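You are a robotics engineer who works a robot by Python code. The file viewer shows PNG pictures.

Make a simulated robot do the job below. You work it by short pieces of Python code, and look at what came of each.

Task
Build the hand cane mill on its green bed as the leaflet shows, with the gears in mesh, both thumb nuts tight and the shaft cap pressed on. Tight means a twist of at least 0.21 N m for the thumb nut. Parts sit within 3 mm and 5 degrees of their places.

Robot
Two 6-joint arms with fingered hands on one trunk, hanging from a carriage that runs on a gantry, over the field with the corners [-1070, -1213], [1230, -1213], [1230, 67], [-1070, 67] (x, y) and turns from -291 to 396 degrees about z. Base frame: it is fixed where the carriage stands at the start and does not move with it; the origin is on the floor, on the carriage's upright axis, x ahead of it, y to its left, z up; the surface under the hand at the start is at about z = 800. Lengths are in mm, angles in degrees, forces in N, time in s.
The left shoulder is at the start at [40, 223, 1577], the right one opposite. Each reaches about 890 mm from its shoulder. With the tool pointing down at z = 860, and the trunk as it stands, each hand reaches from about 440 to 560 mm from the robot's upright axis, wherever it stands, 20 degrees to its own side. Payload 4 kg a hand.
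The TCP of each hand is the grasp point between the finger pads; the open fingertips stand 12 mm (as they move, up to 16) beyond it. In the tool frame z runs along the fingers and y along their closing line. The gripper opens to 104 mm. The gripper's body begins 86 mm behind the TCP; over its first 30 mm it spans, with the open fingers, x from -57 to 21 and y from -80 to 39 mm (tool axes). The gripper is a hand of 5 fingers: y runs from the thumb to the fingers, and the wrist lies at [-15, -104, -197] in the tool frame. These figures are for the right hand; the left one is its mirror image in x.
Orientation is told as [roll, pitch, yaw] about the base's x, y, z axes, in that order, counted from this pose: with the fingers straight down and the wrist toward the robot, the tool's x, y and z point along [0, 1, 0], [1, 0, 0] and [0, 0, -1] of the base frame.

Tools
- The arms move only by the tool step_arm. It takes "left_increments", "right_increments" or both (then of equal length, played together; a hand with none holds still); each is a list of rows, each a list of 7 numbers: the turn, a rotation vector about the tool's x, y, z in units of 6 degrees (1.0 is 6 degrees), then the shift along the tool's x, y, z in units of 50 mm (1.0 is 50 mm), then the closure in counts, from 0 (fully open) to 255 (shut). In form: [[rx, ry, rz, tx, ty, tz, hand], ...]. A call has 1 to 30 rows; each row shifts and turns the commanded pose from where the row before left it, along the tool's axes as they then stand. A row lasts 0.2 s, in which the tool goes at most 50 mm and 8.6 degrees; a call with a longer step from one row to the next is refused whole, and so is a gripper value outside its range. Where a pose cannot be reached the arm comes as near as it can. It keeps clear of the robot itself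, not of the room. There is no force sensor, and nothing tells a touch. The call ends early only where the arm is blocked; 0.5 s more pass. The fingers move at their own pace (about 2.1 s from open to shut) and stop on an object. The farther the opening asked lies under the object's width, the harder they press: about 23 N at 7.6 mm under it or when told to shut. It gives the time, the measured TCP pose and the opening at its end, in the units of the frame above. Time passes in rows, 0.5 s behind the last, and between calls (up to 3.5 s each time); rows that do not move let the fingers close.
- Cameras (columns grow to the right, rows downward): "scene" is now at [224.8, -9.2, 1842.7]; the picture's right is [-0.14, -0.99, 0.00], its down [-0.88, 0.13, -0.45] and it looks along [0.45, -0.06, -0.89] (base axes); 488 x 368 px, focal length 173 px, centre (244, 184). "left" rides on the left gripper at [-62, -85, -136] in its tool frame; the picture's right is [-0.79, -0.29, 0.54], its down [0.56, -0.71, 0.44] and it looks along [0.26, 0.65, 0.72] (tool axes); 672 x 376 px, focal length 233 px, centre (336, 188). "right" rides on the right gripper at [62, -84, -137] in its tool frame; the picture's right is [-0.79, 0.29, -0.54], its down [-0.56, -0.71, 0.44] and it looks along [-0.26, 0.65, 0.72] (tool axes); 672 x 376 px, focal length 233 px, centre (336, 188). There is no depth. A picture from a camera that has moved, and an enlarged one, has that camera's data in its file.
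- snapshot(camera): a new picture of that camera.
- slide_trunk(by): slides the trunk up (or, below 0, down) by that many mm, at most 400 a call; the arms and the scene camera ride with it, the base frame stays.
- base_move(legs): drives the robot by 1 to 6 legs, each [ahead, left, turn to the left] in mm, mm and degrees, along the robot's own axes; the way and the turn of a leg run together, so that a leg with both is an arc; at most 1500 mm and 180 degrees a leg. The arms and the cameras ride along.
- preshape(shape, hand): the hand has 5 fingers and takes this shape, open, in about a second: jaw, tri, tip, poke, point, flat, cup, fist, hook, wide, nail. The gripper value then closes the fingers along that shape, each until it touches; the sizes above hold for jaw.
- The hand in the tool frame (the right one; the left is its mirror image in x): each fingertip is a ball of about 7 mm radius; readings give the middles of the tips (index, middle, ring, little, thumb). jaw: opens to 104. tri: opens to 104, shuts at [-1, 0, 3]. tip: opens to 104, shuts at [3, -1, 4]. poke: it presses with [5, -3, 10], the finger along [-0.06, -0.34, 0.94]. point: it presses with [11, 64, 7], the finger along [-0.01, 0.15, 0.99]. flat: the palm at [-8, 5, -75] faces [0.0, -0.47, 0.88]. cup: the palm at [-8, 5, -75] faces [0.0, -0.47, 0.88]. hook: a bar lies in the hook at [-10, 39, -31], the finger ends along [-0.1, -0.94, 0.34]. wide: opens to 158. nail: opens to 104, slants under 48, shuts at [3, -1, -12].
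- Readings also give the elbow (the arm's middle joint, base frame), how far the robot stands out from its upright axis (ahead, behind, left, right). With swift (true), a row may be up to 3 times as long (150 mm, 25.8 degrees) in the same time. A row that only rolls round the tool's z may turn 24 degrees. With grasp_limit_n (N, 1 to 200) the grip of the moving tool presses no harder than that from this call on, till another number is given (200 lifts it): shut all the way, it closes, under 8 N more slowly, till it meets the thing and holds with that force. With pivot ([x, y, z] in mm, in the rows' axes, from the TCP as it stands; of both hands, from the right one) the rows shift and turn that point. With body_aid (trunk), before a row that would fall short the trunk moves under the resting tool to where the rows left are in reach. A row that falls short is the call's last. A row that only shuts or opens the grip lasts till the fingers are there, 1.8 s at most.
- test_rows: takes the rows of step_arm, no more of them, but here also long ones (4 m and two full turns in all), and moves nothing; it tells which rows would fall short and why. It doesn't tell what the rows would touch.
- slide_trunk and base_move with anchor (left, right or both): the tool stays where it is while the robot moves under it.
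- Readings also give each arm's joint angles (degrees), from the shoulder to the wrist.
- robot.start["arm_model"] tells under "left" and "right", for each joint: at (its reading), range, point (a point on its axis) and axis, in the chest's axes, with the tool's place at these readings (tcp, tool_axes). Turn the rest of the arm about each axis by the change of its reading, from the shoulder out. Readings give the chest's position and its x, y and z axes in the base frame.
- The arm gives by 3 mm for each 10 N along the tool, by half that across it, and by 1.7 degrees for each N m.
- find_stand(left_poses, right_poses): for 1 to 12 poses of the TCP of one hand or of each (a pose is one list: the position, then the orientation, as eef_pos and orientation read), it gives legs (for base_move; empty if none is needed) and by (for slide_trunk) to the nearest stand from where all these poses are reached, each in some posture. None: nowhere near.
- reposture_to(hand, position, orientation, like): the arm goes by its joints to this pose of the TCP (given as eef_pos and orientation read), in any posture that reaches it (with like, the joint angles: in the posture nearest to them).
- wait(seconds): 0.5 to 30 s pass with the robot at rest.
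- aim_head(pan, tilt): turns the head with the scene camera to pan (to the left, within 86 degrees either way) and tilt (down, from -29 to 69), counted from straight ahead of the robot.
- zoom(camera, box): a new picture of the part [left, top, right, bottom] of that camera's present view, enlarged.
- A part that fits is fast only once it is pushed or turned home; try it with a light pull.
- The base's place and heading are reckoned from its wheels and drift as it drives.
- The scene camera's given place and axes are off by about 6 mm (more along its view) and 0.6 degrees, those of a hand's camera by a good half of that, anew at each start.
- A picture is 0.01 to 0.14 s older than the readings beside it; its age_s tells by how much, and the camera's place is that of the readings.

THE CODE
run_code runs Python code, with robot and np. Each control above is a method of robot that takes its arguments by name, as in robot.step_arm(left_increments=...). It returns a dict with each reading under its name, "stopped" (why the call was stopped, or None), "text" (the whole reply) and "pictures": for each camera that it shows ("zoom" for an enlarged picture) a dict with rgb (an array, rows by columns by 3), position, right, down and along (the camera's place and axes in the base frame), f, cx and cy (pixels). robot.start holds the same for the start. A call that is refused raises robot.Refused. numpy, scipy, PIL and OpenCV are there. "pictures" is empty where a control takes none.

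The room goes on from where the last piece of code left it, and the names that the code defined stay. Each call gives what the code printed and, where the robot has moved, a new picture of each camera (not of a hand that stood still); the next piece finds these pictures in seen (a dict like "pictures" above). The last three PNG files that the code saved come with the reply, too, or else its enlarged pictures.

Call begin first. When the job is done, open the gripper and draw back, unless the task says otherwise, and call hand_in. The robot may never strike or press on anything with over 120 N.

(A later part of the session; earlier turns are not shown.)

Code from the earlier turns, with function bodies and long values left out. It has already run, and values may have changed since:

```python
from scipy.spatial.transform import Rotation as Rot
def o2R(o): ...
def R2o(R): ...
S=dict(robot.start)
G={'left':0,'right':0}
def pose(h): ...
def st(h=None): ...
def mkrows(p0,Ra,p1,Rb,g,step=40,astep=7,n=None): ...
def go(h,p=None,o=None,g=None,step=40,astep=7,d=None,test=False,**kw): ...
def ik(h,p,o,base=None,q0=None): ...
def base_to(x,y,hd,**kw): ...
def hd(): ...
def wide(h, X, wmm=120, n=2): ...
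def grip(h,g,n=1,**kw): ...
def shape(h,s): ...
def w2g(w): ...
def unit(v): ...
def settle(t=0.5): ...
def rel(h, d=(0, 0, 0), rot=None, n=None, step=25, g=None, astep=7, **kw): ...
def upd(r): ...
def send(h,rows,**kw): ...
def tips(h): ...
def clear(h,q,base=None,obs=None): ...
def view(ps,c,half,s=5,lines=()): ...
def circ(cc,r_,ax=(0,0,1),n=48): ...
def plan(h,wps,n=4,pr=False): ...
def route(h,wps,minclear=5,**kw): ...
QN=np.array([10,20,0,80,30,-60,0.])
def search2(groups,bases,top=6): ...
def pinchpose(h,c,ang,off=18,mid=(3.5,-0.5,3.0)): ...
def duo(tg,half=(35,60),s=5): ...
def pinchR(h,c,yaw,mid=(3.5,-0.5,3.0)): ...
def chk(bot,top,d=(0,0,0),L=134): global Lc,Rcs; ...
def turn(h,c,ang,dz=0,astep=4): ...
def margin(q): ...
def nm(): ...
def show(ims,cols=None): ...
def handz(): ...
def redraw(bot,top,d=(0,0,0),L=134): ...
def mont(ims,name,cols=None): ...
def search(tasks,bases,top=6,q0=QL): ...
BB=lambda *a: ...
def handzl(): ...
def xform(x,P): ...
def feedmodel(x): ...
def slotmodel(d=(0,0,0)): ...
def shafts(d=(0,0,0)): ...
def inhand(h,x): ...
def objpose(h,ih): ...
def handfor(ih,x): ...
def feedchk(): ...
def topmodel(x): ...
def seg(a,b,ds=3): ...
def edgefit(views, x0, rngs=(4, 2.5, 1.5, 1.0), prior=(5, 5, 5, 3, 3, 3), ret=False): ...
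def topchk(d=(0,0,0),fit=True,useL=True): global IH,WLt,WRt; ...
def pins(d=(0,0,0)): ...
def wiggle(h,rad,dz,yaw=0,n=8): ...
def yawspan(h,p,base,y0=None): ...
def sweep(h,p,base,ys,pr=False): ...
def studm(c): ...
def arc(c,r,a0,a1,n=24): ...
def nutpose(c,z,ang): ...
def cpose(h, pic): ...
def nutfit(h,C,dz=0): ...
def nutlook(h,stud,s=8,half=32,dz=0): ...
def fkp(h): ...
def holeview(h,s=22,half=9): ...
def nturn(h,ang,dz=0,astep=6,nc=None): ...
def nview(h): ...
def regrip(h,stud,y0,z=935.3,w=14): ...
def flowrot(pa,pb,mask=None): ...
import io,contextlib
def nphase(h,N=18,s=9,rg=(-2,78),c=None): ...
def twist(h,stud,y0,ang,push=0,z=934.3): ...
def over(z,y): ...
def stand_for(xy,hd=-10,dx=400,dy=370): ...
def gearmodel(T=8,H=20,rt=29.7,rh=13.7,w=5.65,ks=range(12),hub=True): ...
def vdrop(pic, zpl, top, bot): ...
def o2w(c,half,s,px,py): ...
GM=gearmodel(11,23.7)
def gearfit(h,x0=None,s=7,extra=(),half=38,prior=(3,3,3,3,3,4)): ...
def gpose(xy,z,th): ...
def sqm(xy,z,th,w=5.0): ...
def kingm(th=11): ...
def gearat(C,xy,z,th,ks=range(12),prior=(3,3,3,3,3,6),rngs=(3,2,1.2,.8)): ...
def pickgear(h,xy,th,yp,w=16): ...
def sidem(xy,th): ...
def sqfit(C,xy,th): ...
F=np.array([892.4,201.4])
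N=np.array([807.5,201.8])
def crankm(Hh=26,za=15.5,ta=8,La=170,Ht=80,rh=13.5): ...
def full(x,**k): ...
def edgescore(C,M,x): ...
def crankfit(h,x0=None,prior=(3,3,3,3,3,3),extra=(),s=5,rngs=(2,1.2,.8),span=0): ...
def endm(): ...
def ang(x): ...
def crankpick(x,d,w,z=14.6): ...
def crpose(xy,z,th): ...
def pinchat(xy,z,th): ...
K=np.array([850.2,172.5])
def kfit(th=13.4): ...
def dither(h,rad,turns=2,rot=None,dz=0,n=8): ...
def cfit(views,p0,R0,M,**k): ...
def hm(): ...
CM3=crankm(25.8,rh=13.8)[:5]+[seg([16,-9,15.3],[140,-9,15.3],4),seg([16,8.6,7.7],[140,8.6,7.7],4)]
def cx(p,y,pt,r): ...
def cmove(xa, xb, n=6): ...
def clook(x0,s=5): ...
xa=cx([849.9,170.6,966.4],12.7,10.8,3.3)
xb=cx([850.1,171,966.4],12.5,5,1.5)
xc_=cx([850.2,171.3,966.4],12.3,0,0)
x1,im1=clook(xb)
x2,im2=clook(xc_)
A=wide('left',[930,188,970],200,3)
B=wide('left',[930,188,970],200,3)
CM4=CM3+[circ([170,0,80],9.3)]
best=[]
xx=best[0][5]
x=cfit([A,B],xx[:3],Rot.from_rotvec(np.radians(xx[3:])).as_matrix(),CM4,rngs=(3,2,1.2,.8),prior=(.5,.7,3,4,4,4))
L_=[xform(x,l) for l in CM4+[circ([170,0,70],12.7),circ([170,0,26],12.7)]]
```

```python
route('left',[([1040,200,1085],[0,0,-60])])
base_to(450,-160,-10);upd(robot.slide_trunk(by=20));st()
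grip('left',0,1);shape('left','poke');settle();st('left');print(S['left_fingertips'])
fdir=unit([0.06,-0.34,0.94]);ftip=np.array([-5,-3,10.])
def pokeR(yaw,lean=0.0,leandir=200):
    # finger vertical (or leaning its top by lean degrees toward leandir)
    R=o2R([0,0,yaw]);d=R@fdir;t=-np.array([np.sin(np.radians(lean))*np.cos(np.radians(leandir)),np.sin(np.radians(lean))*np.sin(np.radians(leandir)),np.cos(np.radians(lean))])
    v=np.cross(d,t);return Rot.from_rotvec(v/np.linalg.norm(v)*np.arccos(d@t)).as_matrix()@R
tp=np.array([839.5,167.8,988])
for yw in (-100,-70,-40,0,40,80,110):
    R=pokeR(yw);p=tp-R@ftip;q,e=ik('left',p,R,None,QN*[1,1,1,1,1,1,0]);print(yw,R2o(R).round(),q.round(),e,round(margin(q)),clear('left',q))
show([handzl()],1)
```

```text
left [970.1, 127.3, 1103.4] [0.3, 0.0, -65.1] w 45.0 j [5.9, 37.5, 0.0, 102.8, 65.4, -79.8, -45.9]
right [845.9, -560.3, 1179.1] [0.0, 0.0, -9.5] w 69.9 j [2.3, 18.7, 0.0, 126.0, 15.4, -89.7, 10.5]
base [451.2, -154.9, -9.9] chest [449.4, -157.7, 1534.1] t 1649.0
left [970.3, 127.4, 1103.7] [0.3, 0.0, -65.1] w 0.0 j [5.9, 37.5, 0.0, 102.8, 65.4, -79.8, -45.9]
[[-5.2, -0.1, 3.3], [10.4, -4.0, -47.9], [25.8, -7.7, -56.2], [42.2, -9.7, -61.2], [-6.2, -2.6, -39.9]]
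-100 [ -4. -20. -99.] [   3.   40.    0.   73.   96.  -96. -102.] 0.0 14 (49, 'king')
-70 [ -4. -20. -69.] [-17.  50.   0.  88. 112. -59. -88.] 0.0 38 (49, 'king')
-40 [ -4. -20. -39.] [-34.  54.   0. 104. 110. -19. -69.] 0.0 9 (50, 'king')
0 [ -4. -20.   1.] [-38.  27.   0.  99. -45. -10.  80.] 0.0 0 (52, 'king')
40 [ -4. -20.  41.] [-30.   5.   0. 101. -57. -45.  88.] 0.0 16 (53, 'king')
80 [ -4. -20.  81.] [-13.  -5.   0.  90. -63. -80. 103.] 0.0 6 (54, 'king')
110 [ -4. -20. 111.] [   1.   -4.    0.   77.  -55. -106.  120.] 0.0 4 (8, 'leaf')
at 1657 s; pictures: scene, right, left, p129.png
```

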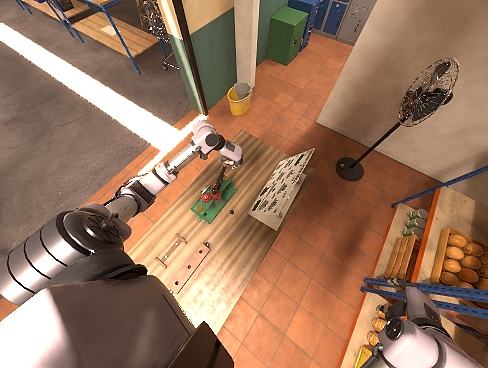

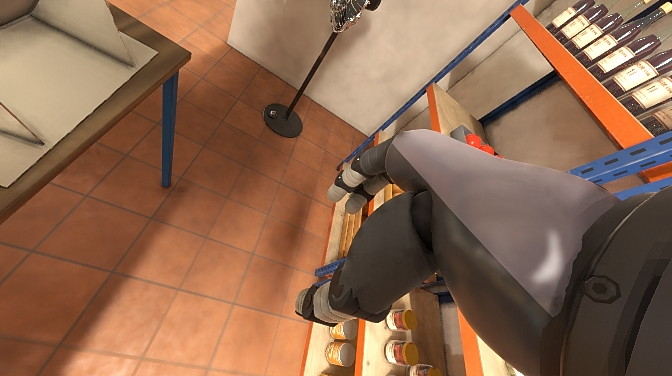

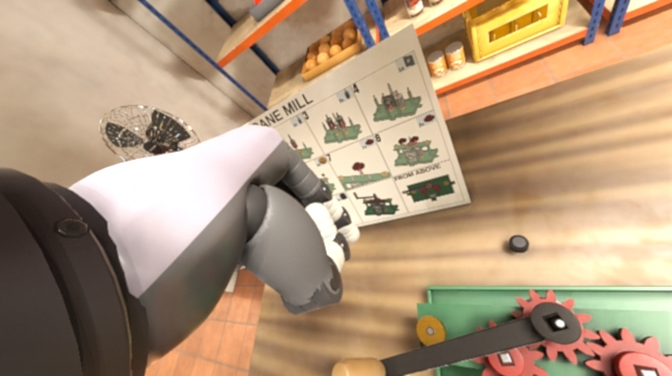

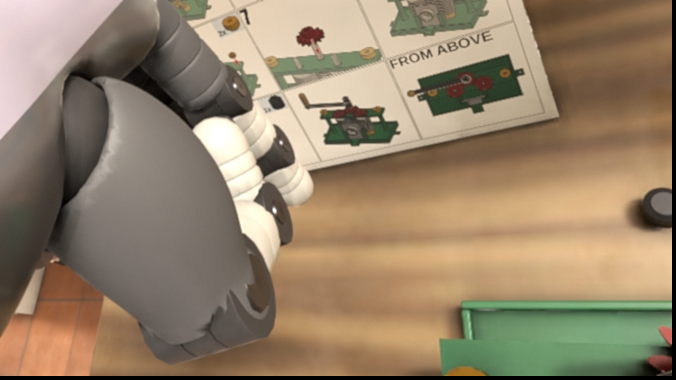

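```python
Rp=pokeR(-72);fb=np.array([-5.2,-0.1,3.3])
def pokeat(xy,zt): return np.r_[xy,zt+7]-Rp@fb,Rp   # zt: height of the finger's lowest point
u=np.array([np.cos(np.radians(200)),np.sin(np.radians(200))]);K=np.array([850.2,171.8])
wps=[pokeat([900,150],1060),pokeat(K+9*u,1030),pokeat(K+9*u,997)];assert plan('left',wps);route('left',wps,step=20);st('left')
V=wide('left',[*K,985],70,1)
def fingerline(pic):
    p,R=cpose('left',pic);c=p+R@np.array(S['left_fingertips'][0]);return c,[circ(c,7,c-pic['position']),seg(c-[0,0,7],c-[0,0,17])]
xh=cfit([V],x[:3],Rot.from_rotvec(np.radians(x[3:])).as_matrix(),CM3[:5]+[seg([16,8.6,7.7],[45,8.6,7.7],3)],rngs=(4,3,2,1.2,.8),prior=(3,3,.3,.5,.5,.5))
c,L_=fingerline(V[0]);top=xform(xh,[[0,0,25.8]])[0];print(c,top,c-top)
show([view(V,[*K,985],35,10,L_+[xform(xh,l) for l in CM3[:5]])],1)
```

```text
err 0.0 margin 32.7 [  1.  43.   0. 102.  76. -73. -50.] clear (58, 'king') end [-16.  51.   0.  88. 113. -61. -88.]
left [845.9, 170.2, 1005.7] [-3.9, -19.7, -71.2] w 0.0 j [-16.4, 50.7, 0.0, 88.8, 112.1, -60.8, -88.0]
fit [848.59 170.81 960.92   0.09   0.6   -0.13] n 74 med 0.21 inl 0.69
  hub [848.6 170.8 960.9] ypr [19.8  6.8  3.7]
[ 840.22  165.58 1003.82] [852.01 170.28 986.49] [-11.79  -4.7   17.34]
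at 1660 s; pictures: scene, left, p130.png
```

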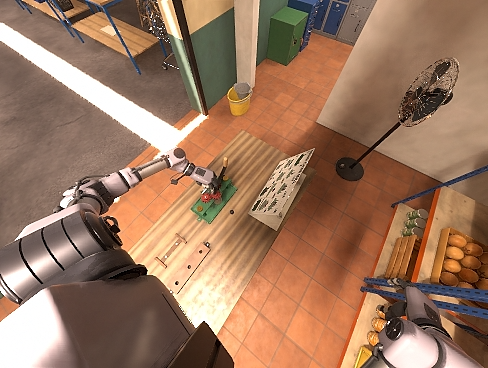

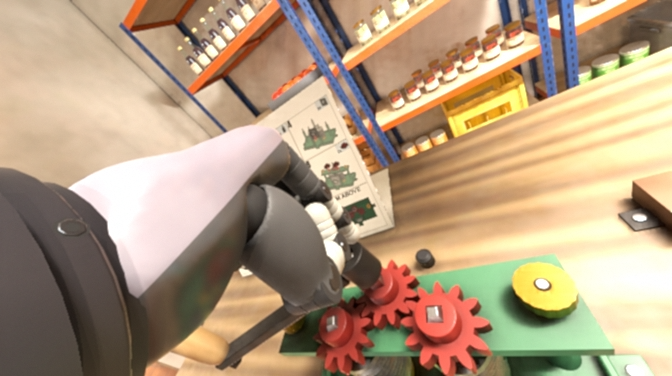

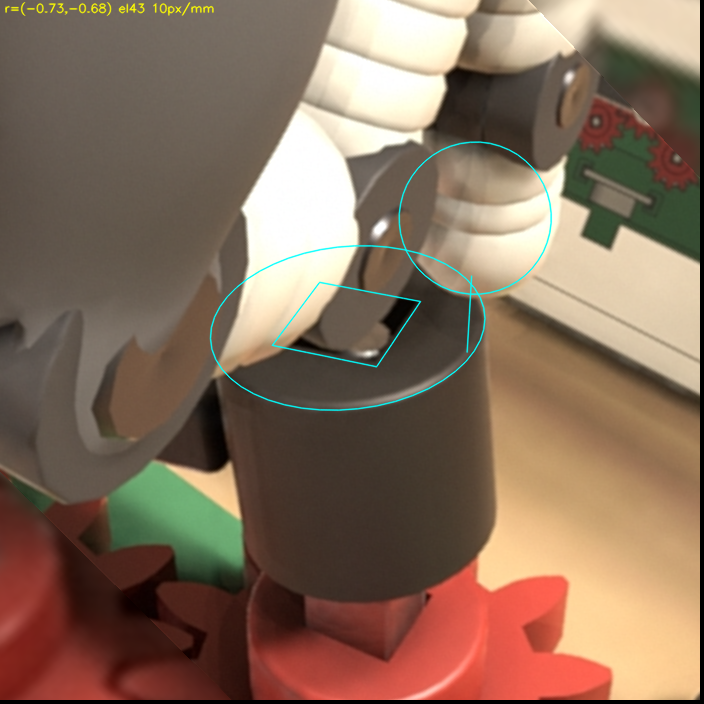

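```python
rel('left',(2.1,1.0,-6),n=3);ims=[]
def pokelook():
    p,R=pose('left');c=p+R@np.array(S['left_fingertips'][0]);V=wide('left',[*K,c[2]-18],70,1);print('  ball',c.round(1),S['left_fingertips'][0]);return view(V,[*K,c[2]-18],32,7)
for d in ((0,0,-4),(-0.3,-0.1,-4),(-0.4,-0.15,-4)):
    rel('left',d,n=3);settle();st('left');ims.append(pokelook())
show(ims,3)
```

```text
left [848.5, 169.5, 996.7] [-3.9, -19.7, -71.2] w 0.0 j [-14.6, 48.8, 0.0, 86.1, 110.7, -62.6, -89.1]
  ball [843.6 168.8 993.4] [-4.7, -2.0, 3.1]
left [849.4, 171.9, 994.3] [-3.8, -19.8, -71.1] w 0.0 j [-14.3, 48.4, 0.0, 85.4, 110.5, -63.0, -89.5]
  ball [846.1 168.6 991.6] [-4.0, 1.0, 3.5]
left [849.7, 169.4, 989.9] [-3.8, -19.8, -71.1] w 0.0 j [-13.9, 47.6, 0.0, 84.8, 109.8, -63.3, -89.8]
  ball [844.1 169.8 987. ] [-5.0, -3.0, 2.3]
at 1669 s; pictures: scene, left, p131.png
```

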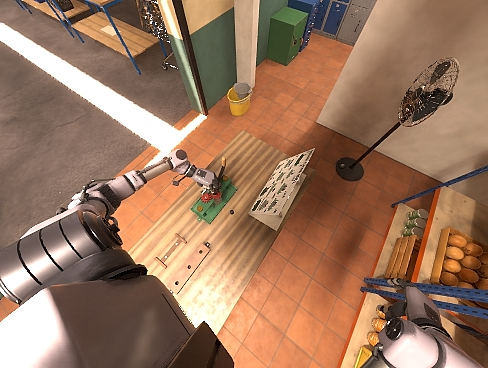

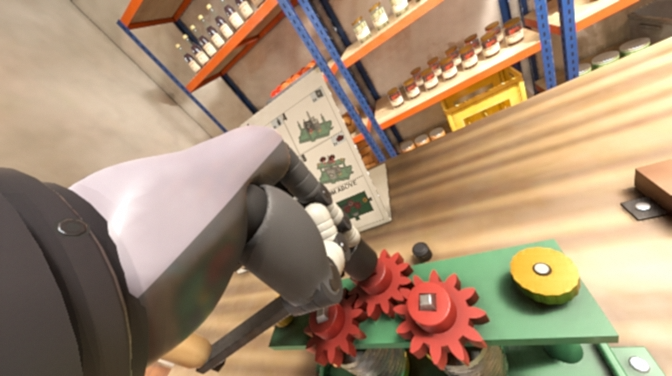

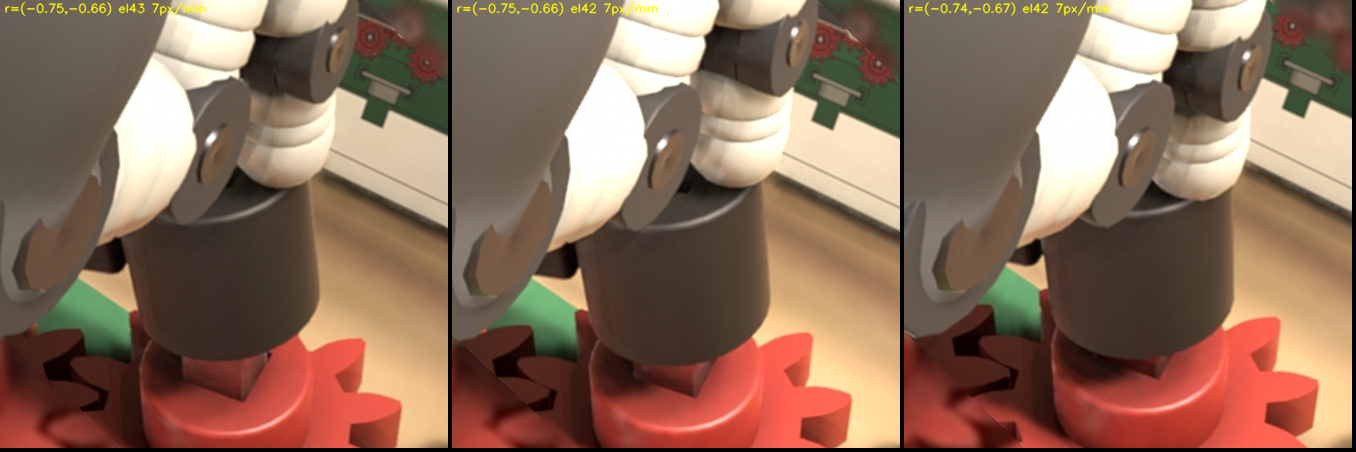

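```python
ims=[]
for d in ((0,-1,-4),(-0.3,-0.3,-4),(0,0,-3)):
    rel('left',d,n=3);settle();st('left');ims.append(pokelook())
show(ims,3)
```

```text
left [847.9, 169.8, 985.9] [-3.8, -19.8, -71.2] w 0.0 j [-13.6, 47.0, 0.0, 84.2, 109.3, -63.6, -90.2]
  ball [843.8 162.5 983.3] [-5.9, 4.4, 4.8]
left [849.0, 168.8, 982.4] [-3.8, -20.0, -71.2] w 0.0 j [-13.1, 46.3, 0.0, 83.3, 109.1, -64.0, -90.7]
  ball [844.2 163.3 980.8] [-6.1, 2.9, 3.2]
left [847.9, 166.5, 979.0] [-3.7, -20.1, -71.3] w 0.0 j [-12.7, 45.6, 0.0, 82.8, 108.4, -64.3, -90.9]
  ball [842.4 166.4 976.2] [-5.1, -2.5, 2.4]
at 1674 s; pictures: scene, left, p132.png
```

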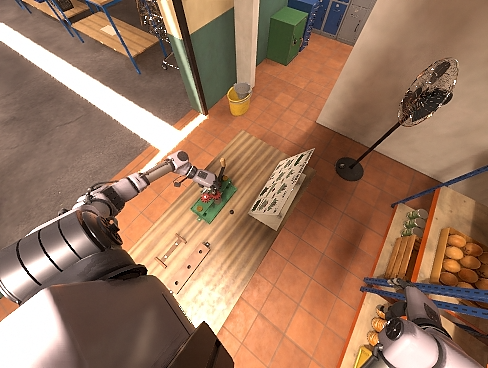

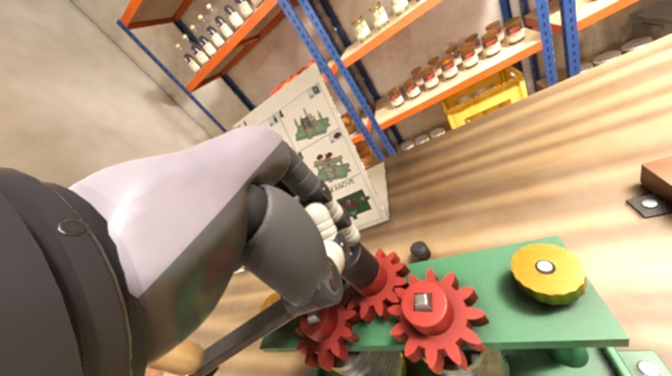

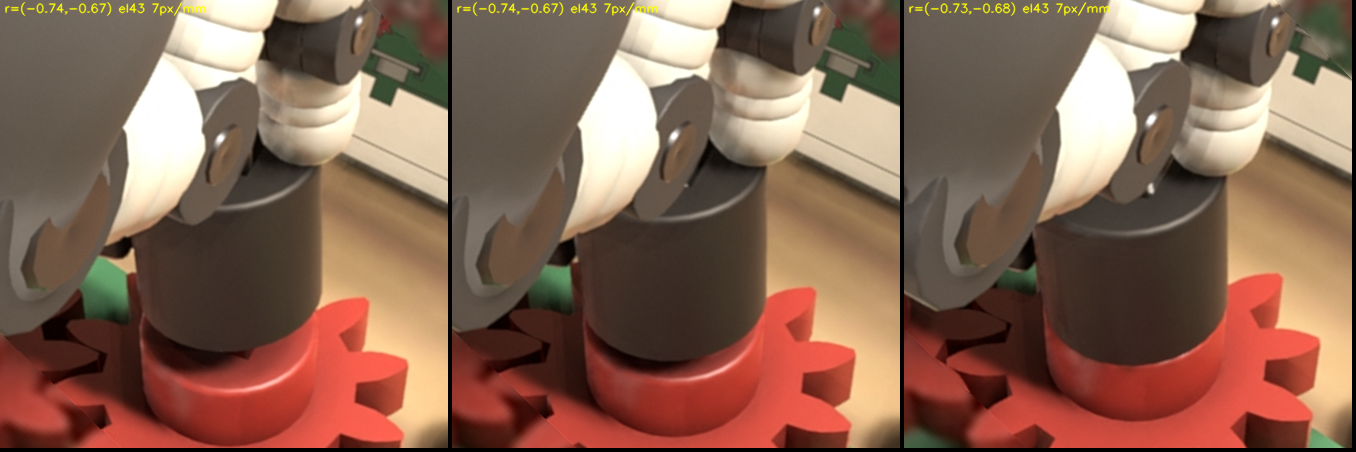

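```python
rel('left',(0,0,-2.5),n=2);settle();st('left');im0=pokelook()
rel('left',(-1,-0.4,8),n=2);rel('left',(-4,-1,50),step=12);settle()
route('left',[([880,200,1085],[0,0,-75]),([990,290,1075],[0,0,-90])])
shape('left','tri');grip('left',w2g(46),2);settle()
B=wide('left',[930,195,965],200,3)
def cscan(views,zs,pts,ys,rs=(0,)):
    best=[]
    for z in zs:
        for pt in pts:
            for y in ys:
                for r_ in rs:
                    xx=cx([*K,z],y,pt,r_);best.append((sum(edgescore(v,CM3,xx) for v in views),z,pt,y,r_,xx))
    best.sort(key=lambda t:-t[0]);xx=best[0][5]
    return cfit(views,xx[:3],Rot.from_rotvec(np.radians(xx[3:])).as_matrix(),CM4,rngs=(3,2,1.2,.8),prior=(1.5,1.5,1.5,4,4,4))
x=cscan([B],[943,944.5,946],np.arange(0,5,.6),np.arange(12,24,.5),(0,2))
L_=[xform(x,l) for l in CM4]
show([im0,view(B,[935,200,970],(125,70),5,L_)],2)
```

```text
left [849.6, 166.2, 978.7] [-3.9, -20.2, -71.3] w 0.0 j [-12.4, 45.4, 0.0, 82.5, 108.4, -64.6, -91.0]
  ball [844.1 166.1 975.9] [-5.1, -2.5, 2.4]
fit [849.85 173.64 943.34  -0.21  -1.06  -0.69] n 179 med 0.12 inl 0.83
  hub [849.8 173.6 943.3] ypr [22.3  1.5 -0.6]
at 1684 s; pictures: scene, left, p133.png
```

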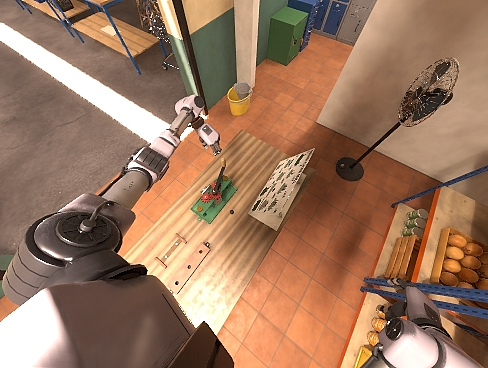

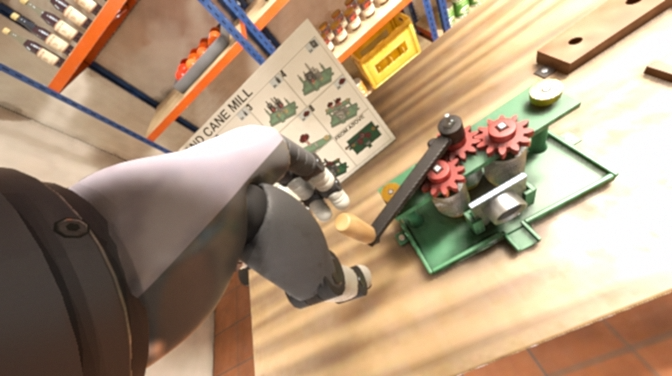

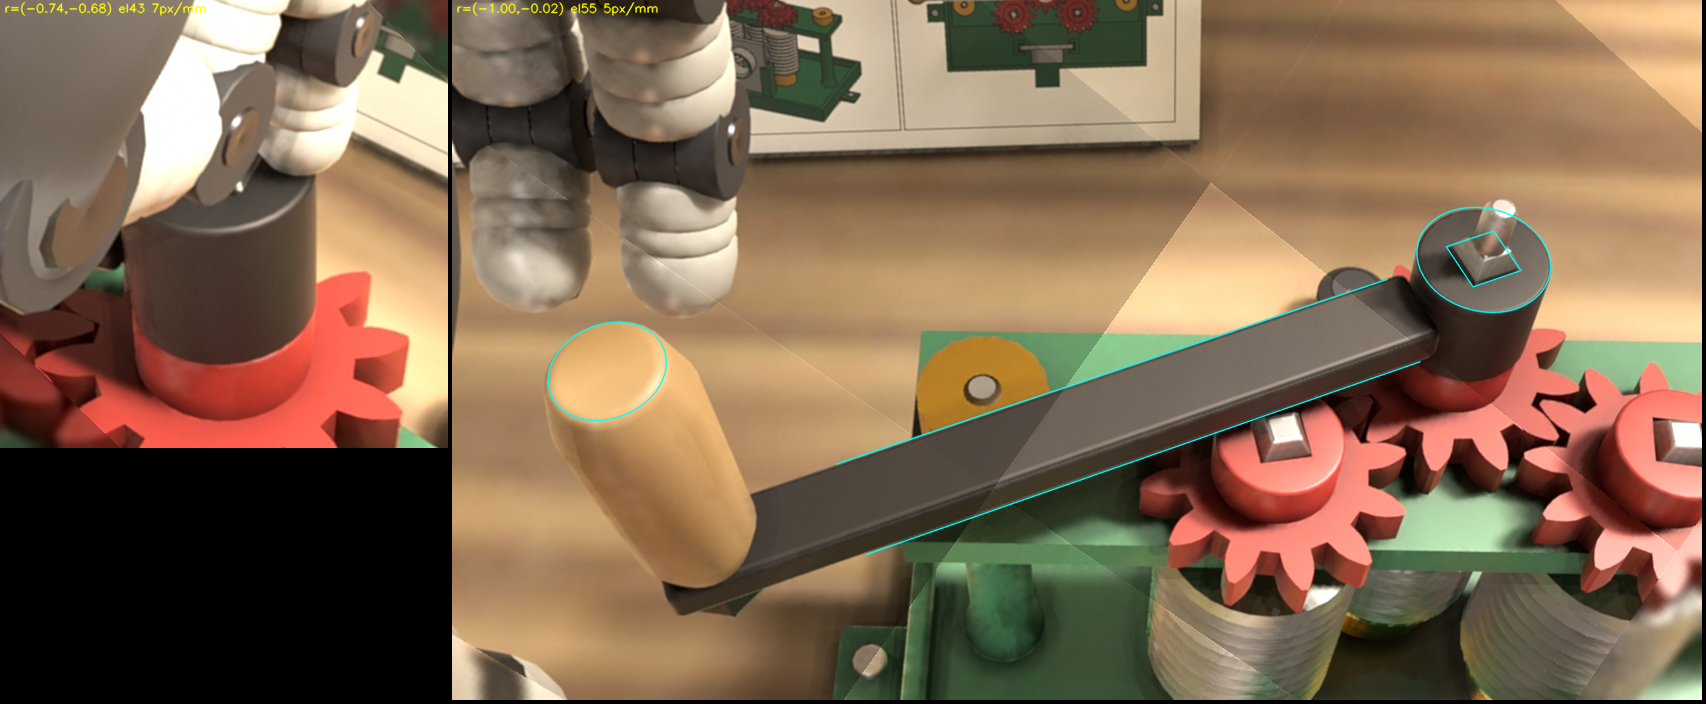

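```python
grip('left',w2g(36),1)
def armpose(c,z=957.5,d=93):
    R=o2R([0,0,c-90]);return np.r_[K+d*np.array([np.cos(np.radians(c)),np.sin(np.radians(c))]),z],R
K=np.array([850.1,172.2])
route('left',[([1000,230,1085],[0,0,-70])])
base_to(545,-135,-10);upd(robot.slide_trunk(by=1510-S['chest position'][2]));st()
wps=[armpose(22.3,1050,80),armpose(22.3,985)];plan('left',wps+[armpose(22.3),armpose(0),armpose(-29)]);route('left',wps,step=20)
def state(c0,g0,pr=True):
    V=wide('left',[862,185,950],150,3)
    with contextlib.redirect_stdout(io.StringIO()):
        out=[]
        for xy,th in ((K,g0[0]),(F,g0[1]),(N,g0[2])):
            sc=[(edgescore(V,GM[:12],np.array([xy[0]+dx,xy[1]+dy,920.3,0,0,t])),t,dx,dy) for t in np.arange(th-15,th+15,1.5) for dx in (-1.5,0,1.5) for dy in (-1.5,0,1.5)];_,t,dx,dy=max(sc)
            out.append(gearat([V],[xy[0]+dx,xy[1]+dy],920.3,t,prior=(3,3,.5,.5,.5,4),rngs=(2,1.2,.8))[0])
        sq=[]
        for g,z in zip(out,(26.3,0,0)):
            M=[seg(a,b,1.) for m in [sqm([0,0],947+z,0,2.9)] for a,b in zip(m[:-1],m[1:])]+[seg([2.9*a,2.9*b,947+z],[4*a,4*b,944.6+z],.7) for a in (-1,1) for b in (-1,1)]
            sc=[(edgescore(V,M,np.array([g[0]+dx,g[1]+dy,0,0,0,t])),t,dx,dy) for t in np.arange(g[5]-12,g[5]+12,1) for dx in np.arange(-1.5,1.6,.5) for dy in np.arange(-1.5,1.6,.5)];_,t,dx,dy=max(sc);sq.append((np.array([g[0]+dx,g[1]+dy,0,0,0,t]),M))
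        M=CM3[:5]+[seg([16,-9,15.3],[65,-9,15.3],3),seg([16,8.6,7.7],[65,8.6,7.7],3)]
        sc=[(edgescore(V,M,cx([out[0][0]+dx,out[0][1]+dy,943.8],t,1.5,0)),t,dx,dy) for t in np.arange(c0-8,c0+8,.7) for dx in (-1,0,1) for dy in (-1,0,1)];_,t,dx,dy=max(sc);xx=cx([out[0][0]+dx,out[0][1]+dy,943.8],t,1.5,0)
        xc=cfit([V],xx[:3],Rot.from_rotvec(np.radians(xx[3:])).as_matrix(),M,rngs=(2,1.2,.8),prior=(1.5,1.5,.5,1,.5,3))
    ca=Rot.from_rotvec(np.radians(xc[3:])).as_euler('ZYX',degrees=True)
    print('crank',ca.round(1),xc[:3].round(1),'| gears K F N',[round(g[5],1) for g in out],'| shafts',[round(s_[0][5],1) for s_ in sq])
    L_=[xform(g,l) for g in out for l in GM[:12]]+[xform(a,l) for a,M_ in sq for l in M_]+[xform(xc,l) for l in M]
    return [g[5] for g in out],view(V,[858,187,950],(85,55),6,L_)
gs,im=state(22.3,[14,10.5,-4]);show([im],1)
```

```text
left [1096.0, 251.3, 1060.7] [0.0, -0.2, -70.0] w 36.5 j [15.7, 43.5, 0.0, 77.9, 76.5, -82.7, -68.6]
right [941.3, -540.9, 1154.5] [0.0, -0.1, -9.5] w 69.9 j [2.3, 18.7, 0.0, 126.0, 15.5, -89.7, 10.6]
base [544.2, -134.3, -9.8] chest [545.8, -137.9, 1510.5] t 1689.5
err 0.0 margin 6.7 [  -0.   25.    0.   95.   61. -103. -102.] clear (58, 'gears') end [  -0.   25.    0.   95.   61. -103. -102.]
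crank [21.8  1.7  0.6] [850.8 171.4 942.1] | gears K F N [np.float64(17.2), np.float64(9.7), np.float64(-7.2)] | shafts [np.float64(28.2), np.float64(1.7), np.float64(-4.2)]
at 1694 s; pictures: scene, right, left, p134.png
```

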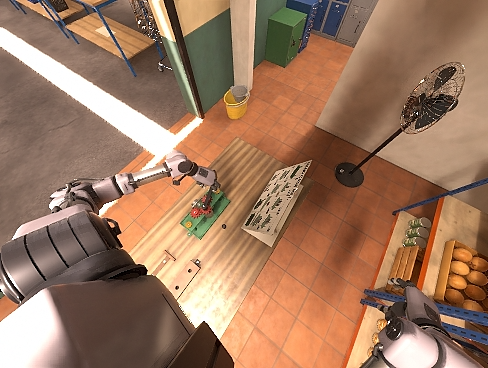

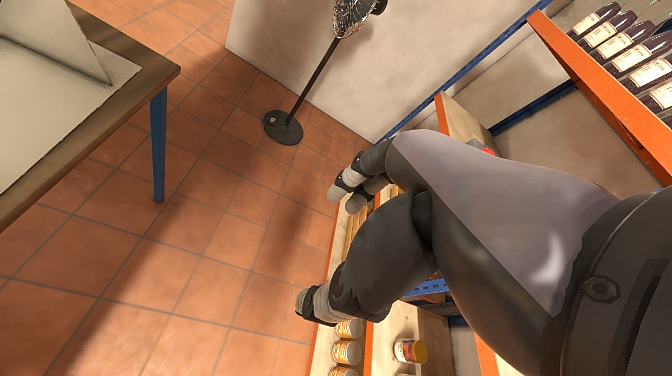

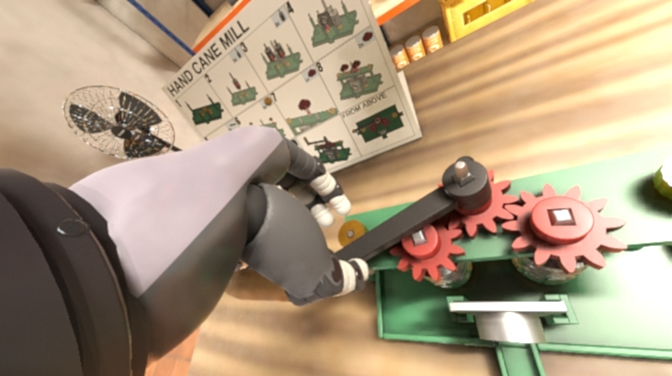

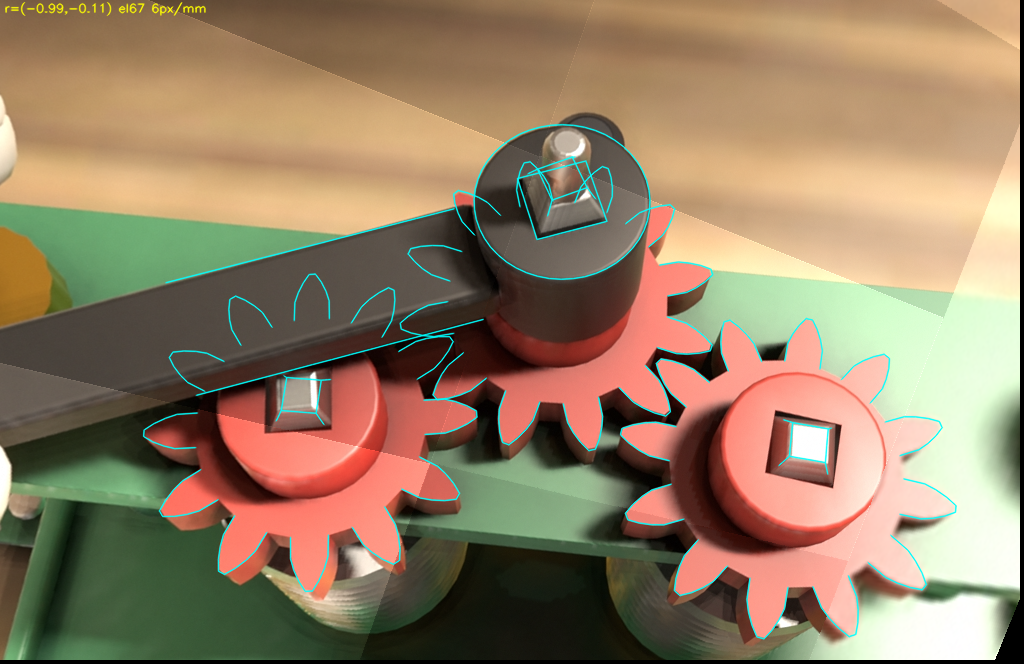

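```python
go('left',*armpose(21.8,965),step=8);settle();go('left',*armpose(21.8,957));settle();grip('left',w2g(20),2);settle();st('left');tips('left')
ch=21.8
def swing(c1):
    global ch
    turn('left',K,c1-ch,0,astep=1.5);ch=c1;settle()
swing(5);gs,im1=state(5,[5,20,2]);tips('left')
swing(-10);gs,im2=state(-10,[gs[0]-15,gs[1]+15,gs[2]+15]);tips('left');show([im1,im2],1)
```

```text
left [934.7, 207.1, 956.8] [-0.1, -0.1, -68.3] w 19.7 j [-19.9, 46.0, 0.0, 100.6, 77.7, -57.1, -64.2]
  tips [-7.3, 17.1, 4.2] [9.9, 18.4, 4.5] [0.0, -17.7, 3.3] w 19.7
crank [7.7 1.6 0.9] [851.  170.3 943. ] | gears K F N [np.float64(12.1), np.float64(10.5), np.float64(-7.3)] | shafts [np.float64(15.1), np.float64(12.5), np.float64(-3.3)]
  tips [-7.3, 17.1, 4.2] [10.4, 17.0, 3.8] [0.0, -17.7, 3.3] w 19.7
crank [-5.8  1.6  1.4] [849.8 170.5 942.7] | gears K F N [np.float64(4.3), np.float64(19.5), np.float64(-1.8)] | shafts [np.float64(1.3), np.float64(15.5), np.float64(-3.8)]
  tips [-7.3, 17.1, 4.2] [10.4, 17.0, 3.8] [0.0, -17.7, 3.3] w 20.4
at 1705 s; pictures: scene, left, p135.png
```

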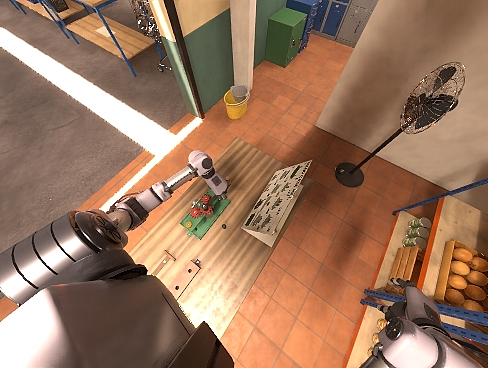

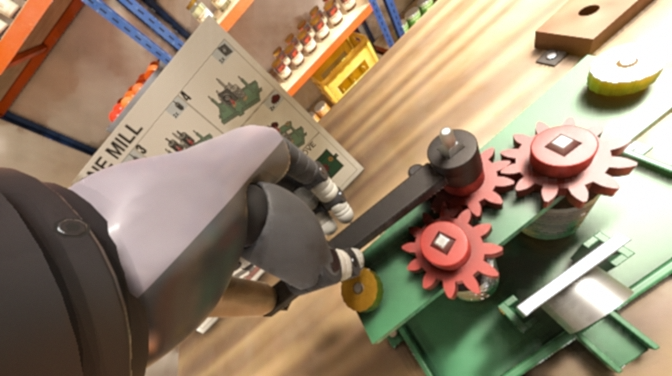

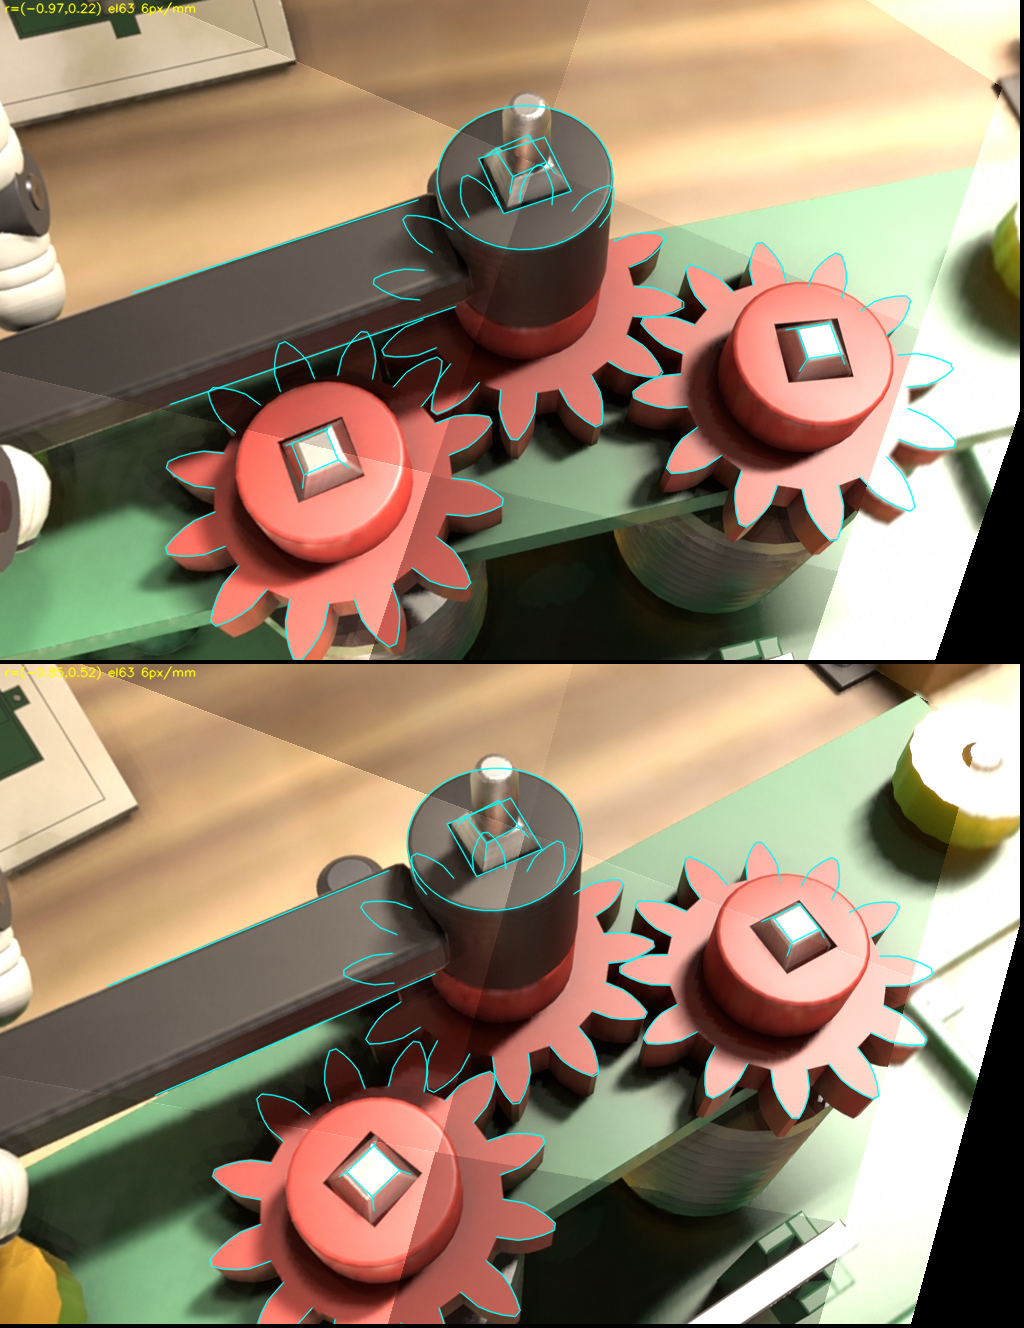

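```python
swing(-18.5);gs,im1=state(-14,[gs[0]-8,gs[1]+8,gs[2]+8])
swing(8);gs,im2=state(6,[gs[0],gs[1],gs[2]]);show([im1,im2],1)
```

```text
crank [-13.8   1.1   0.6] [848.7 170.  942.3] | gears K F N [np.float64(1.5), np.float64(23.6), np.float64(3.5)] | shafts [np.float64(-3.5), np.float64(12.6), np.float64(-0.5)]
crank [8.1 1.5 0.9] [851.1 170.2 942.2] | gears K F N [np.float64(3.7), np.float64(23.6), np.float64(3.9)] | shafts [np.float64(14.7), np.float64(19.6), np.float64(-5.1)]
at 1711 s; pictures: scene, left, p136.png
```

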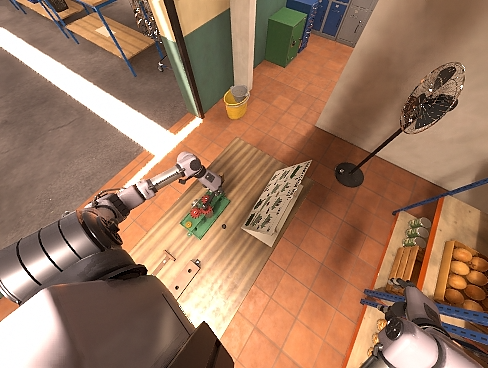

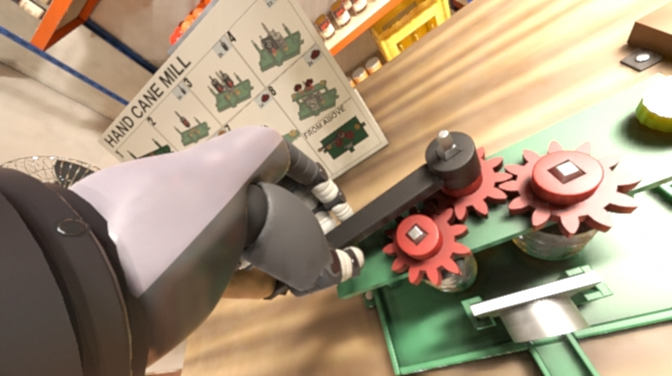

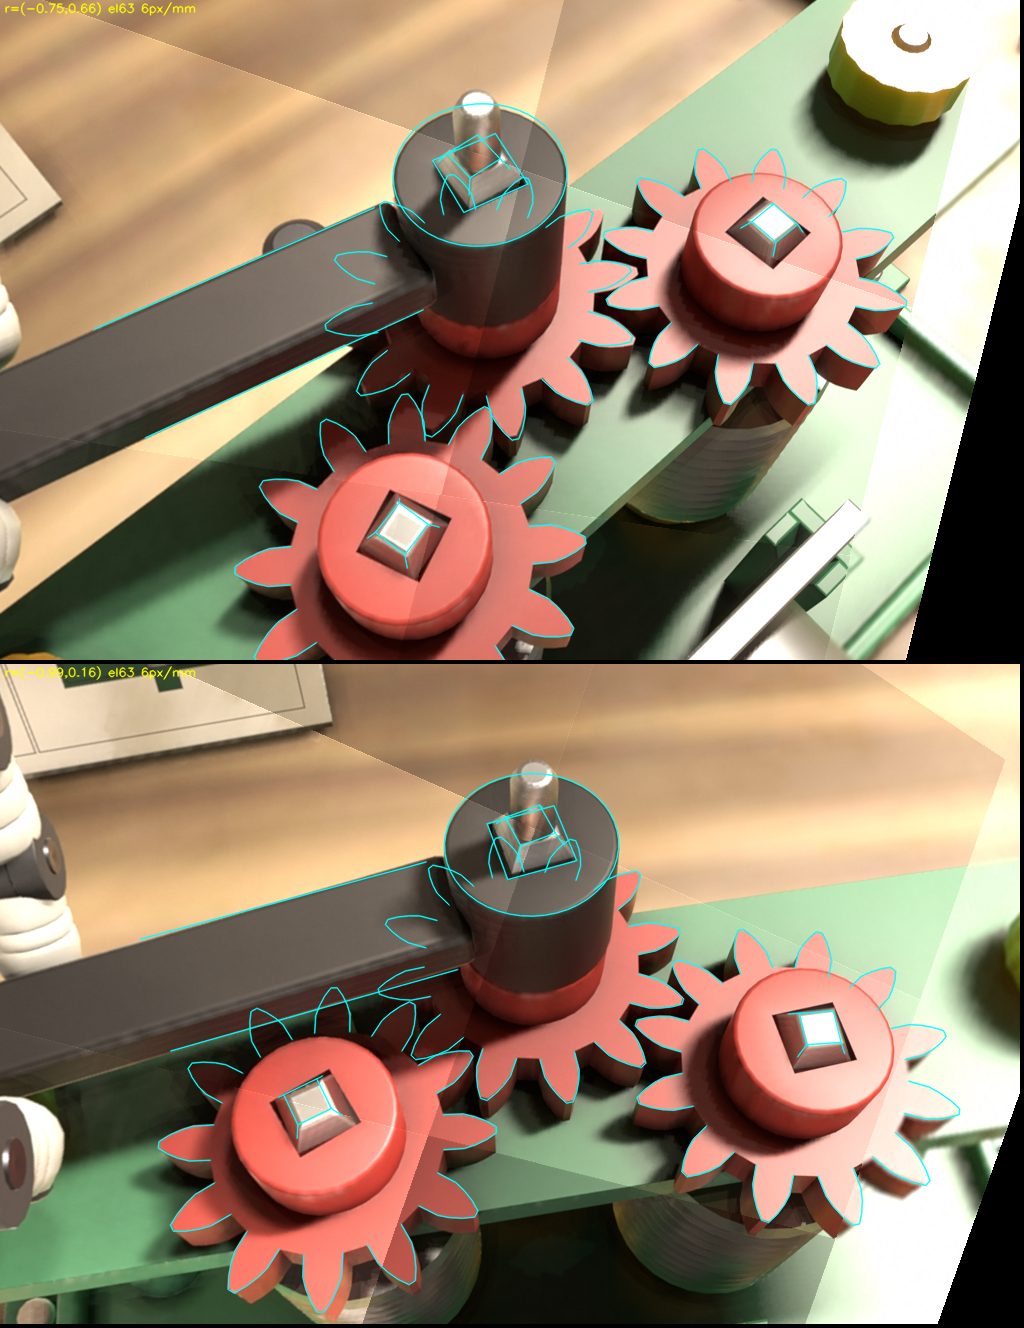

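```python
swing(-27);gs,im1=state(-22,[-6,31,11])
swing(10);gs,im2=state(9,[gs[0]+3,gs[1],gs[2]])
swing(15);gs,im3=state(15,[gs[0]+4,gs[1]-3,gs[2]-3]);show([im1,im3],1)
```

```text
crank [-21.1   1.    1. ] [848.2 169.9 941.9] | gears K F N [np.float64(-8.2), np.float64(29.4), np.float64(8.3)] | shafts [np.float64(-10.2), np.float64(18.4), np.float64(5.3)]
crank [8.4 1.8 1. ] [850.4 171.3 942.4] | gears K F N [np.float64(2.5), np.float64(26.2), np.float64(6.3)] | shafts [np.float64(13.5), np.float64(23.2), np.float64(-2.7)]
crank [12.8  1.6  0.1] [850.9 170.8 942.4] | gears K F N [np.float64(6.0), np.float64(23.5), np.float64(3.9)] | shafts [np.float64(7.0), np.float64(25.5), np.float64(1.9)]
at 1725 s; pictures: scene, left, p137.png
```

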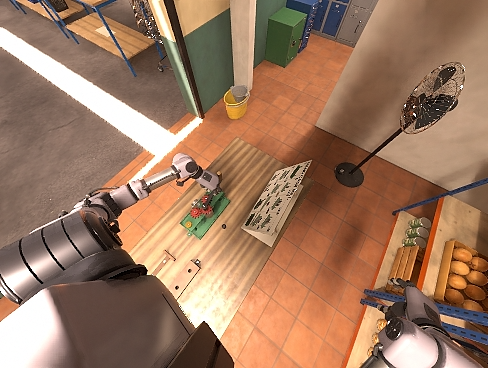

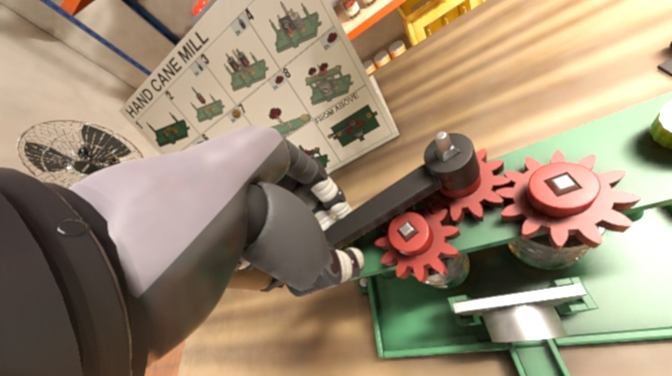

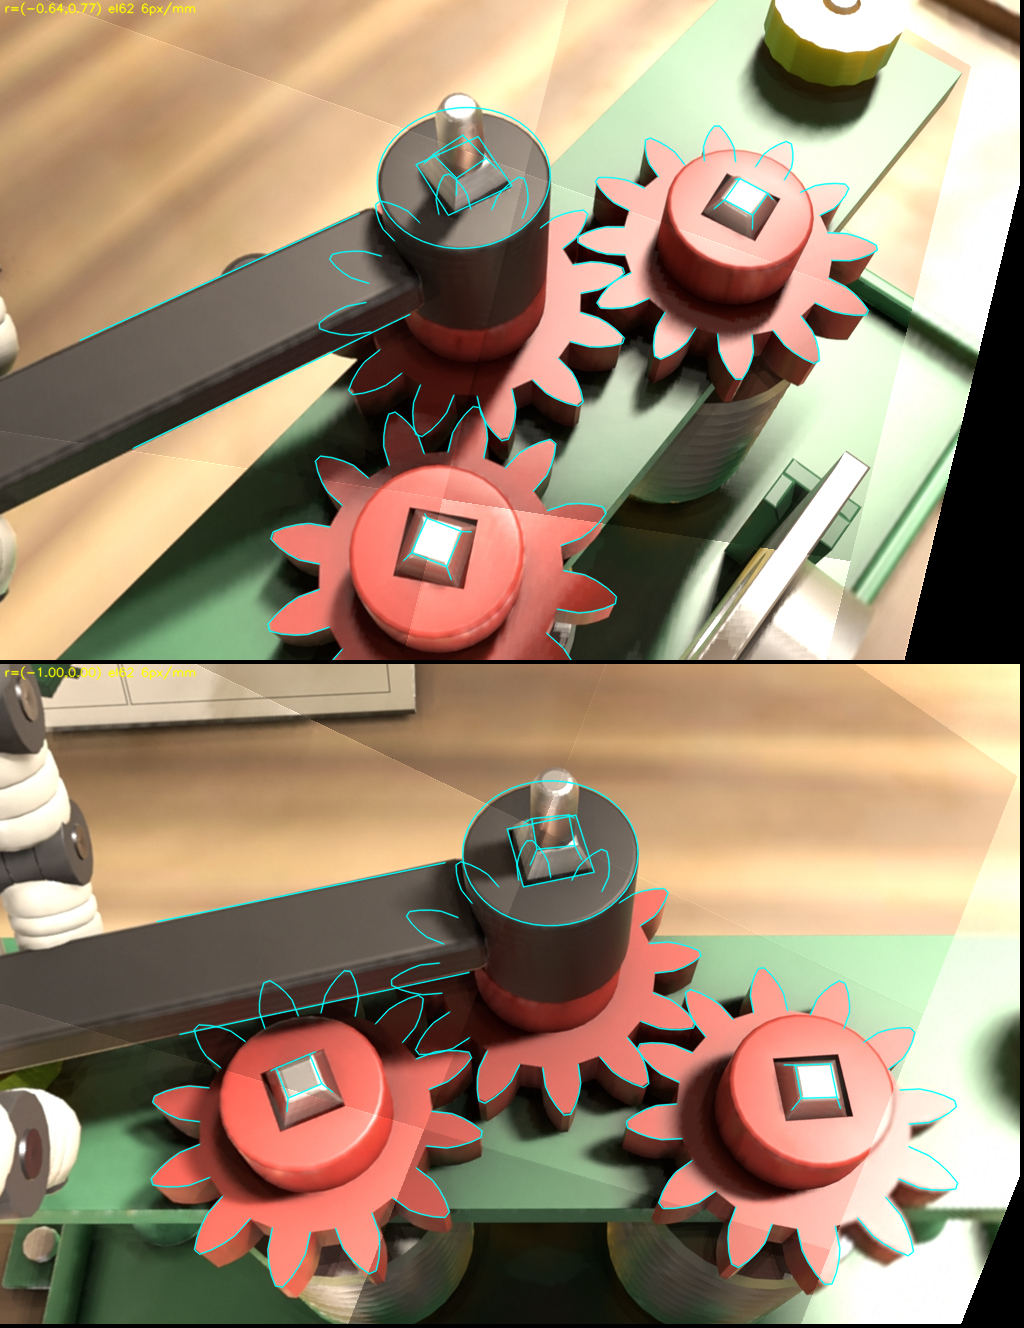

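```python
swing(-13);gs,im1=state(-9,[1,24,4])
swing(2);gs,im2=state(0,[gs[0],gs[1],gs[2]]);show([im2],1)
```

```text
crank [-8.4  1.8  1.1] [850.4 171.2 942.7] | gears K F N [np.float64(-1.6), np.float64(24.6), np.float64(4.2)] | shafts [np.float64(-8.6), np.float64(18.6), np.float64(7.2)]
crank [1.8 1.8 0.4] [850.1 170.5 942.5] | gears K F N [np.float64(-1.9), np.float64(24.7), np.float64(4.4)] | shafts [np.float64(4.1), np.float64(23.7), np.float64(3.4)]
at 1733 s; pictures: scene, left, p138.png
```

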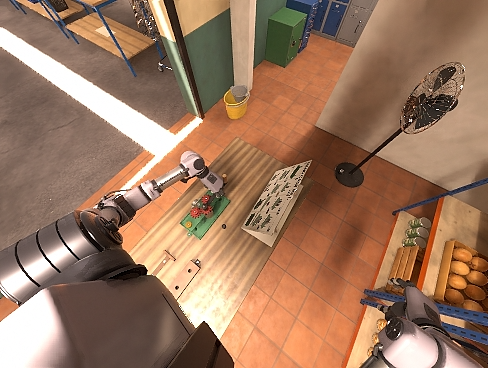

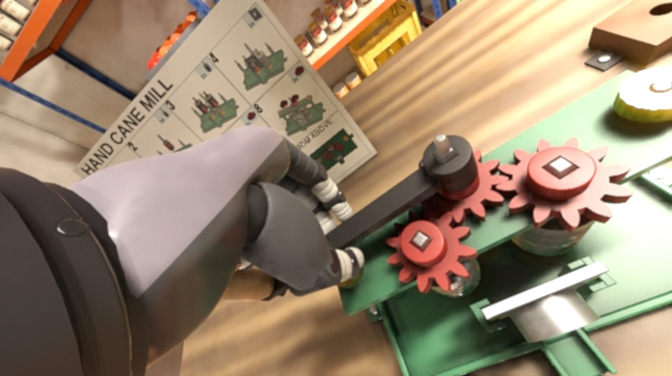

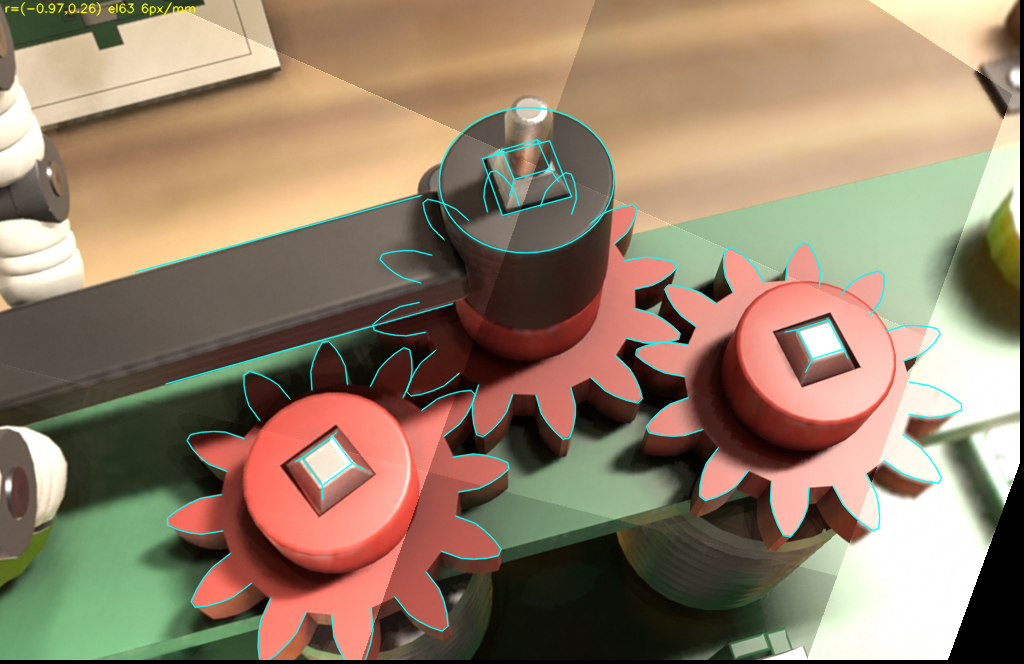

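```python
swing(-3.5);gs,im=state(0,gs)
grip('left',w2g(38),2);rel('left',(-3,0,30),step=10);rel('left',(-10,0,60),step=15);settle();st('left')
gs,im2=state(0,gs);show([im2],1)
```

```text
crank [-0.4  1.8  0.8] [850.1 170.8 942.2] | gears K F N [np.float64(-2.2), np.float64(24.7), np.float64(4.5)] | shafts [np.float64(2.8), np.float64(22.7), np.float64(2.5)]
left [925.4, 169.4, 1045.9] [-0.1, 0.0, -93.4] w 37.3 j [-16.6, 54.2, 0.0, 113.8, 85.5, -73.4, -70.1]
crank [-0.6  1.8  1.2] [850.4 171.5 942.2] | gears K F N [np.float64(-2.0), np.float64(24.6), np.float64(4.5)] | shafts [np.float64(-4.0), np.float64(18.6), np.float64(-2.5)]
at 1739 s; pictures: scene, left, p139.png
```

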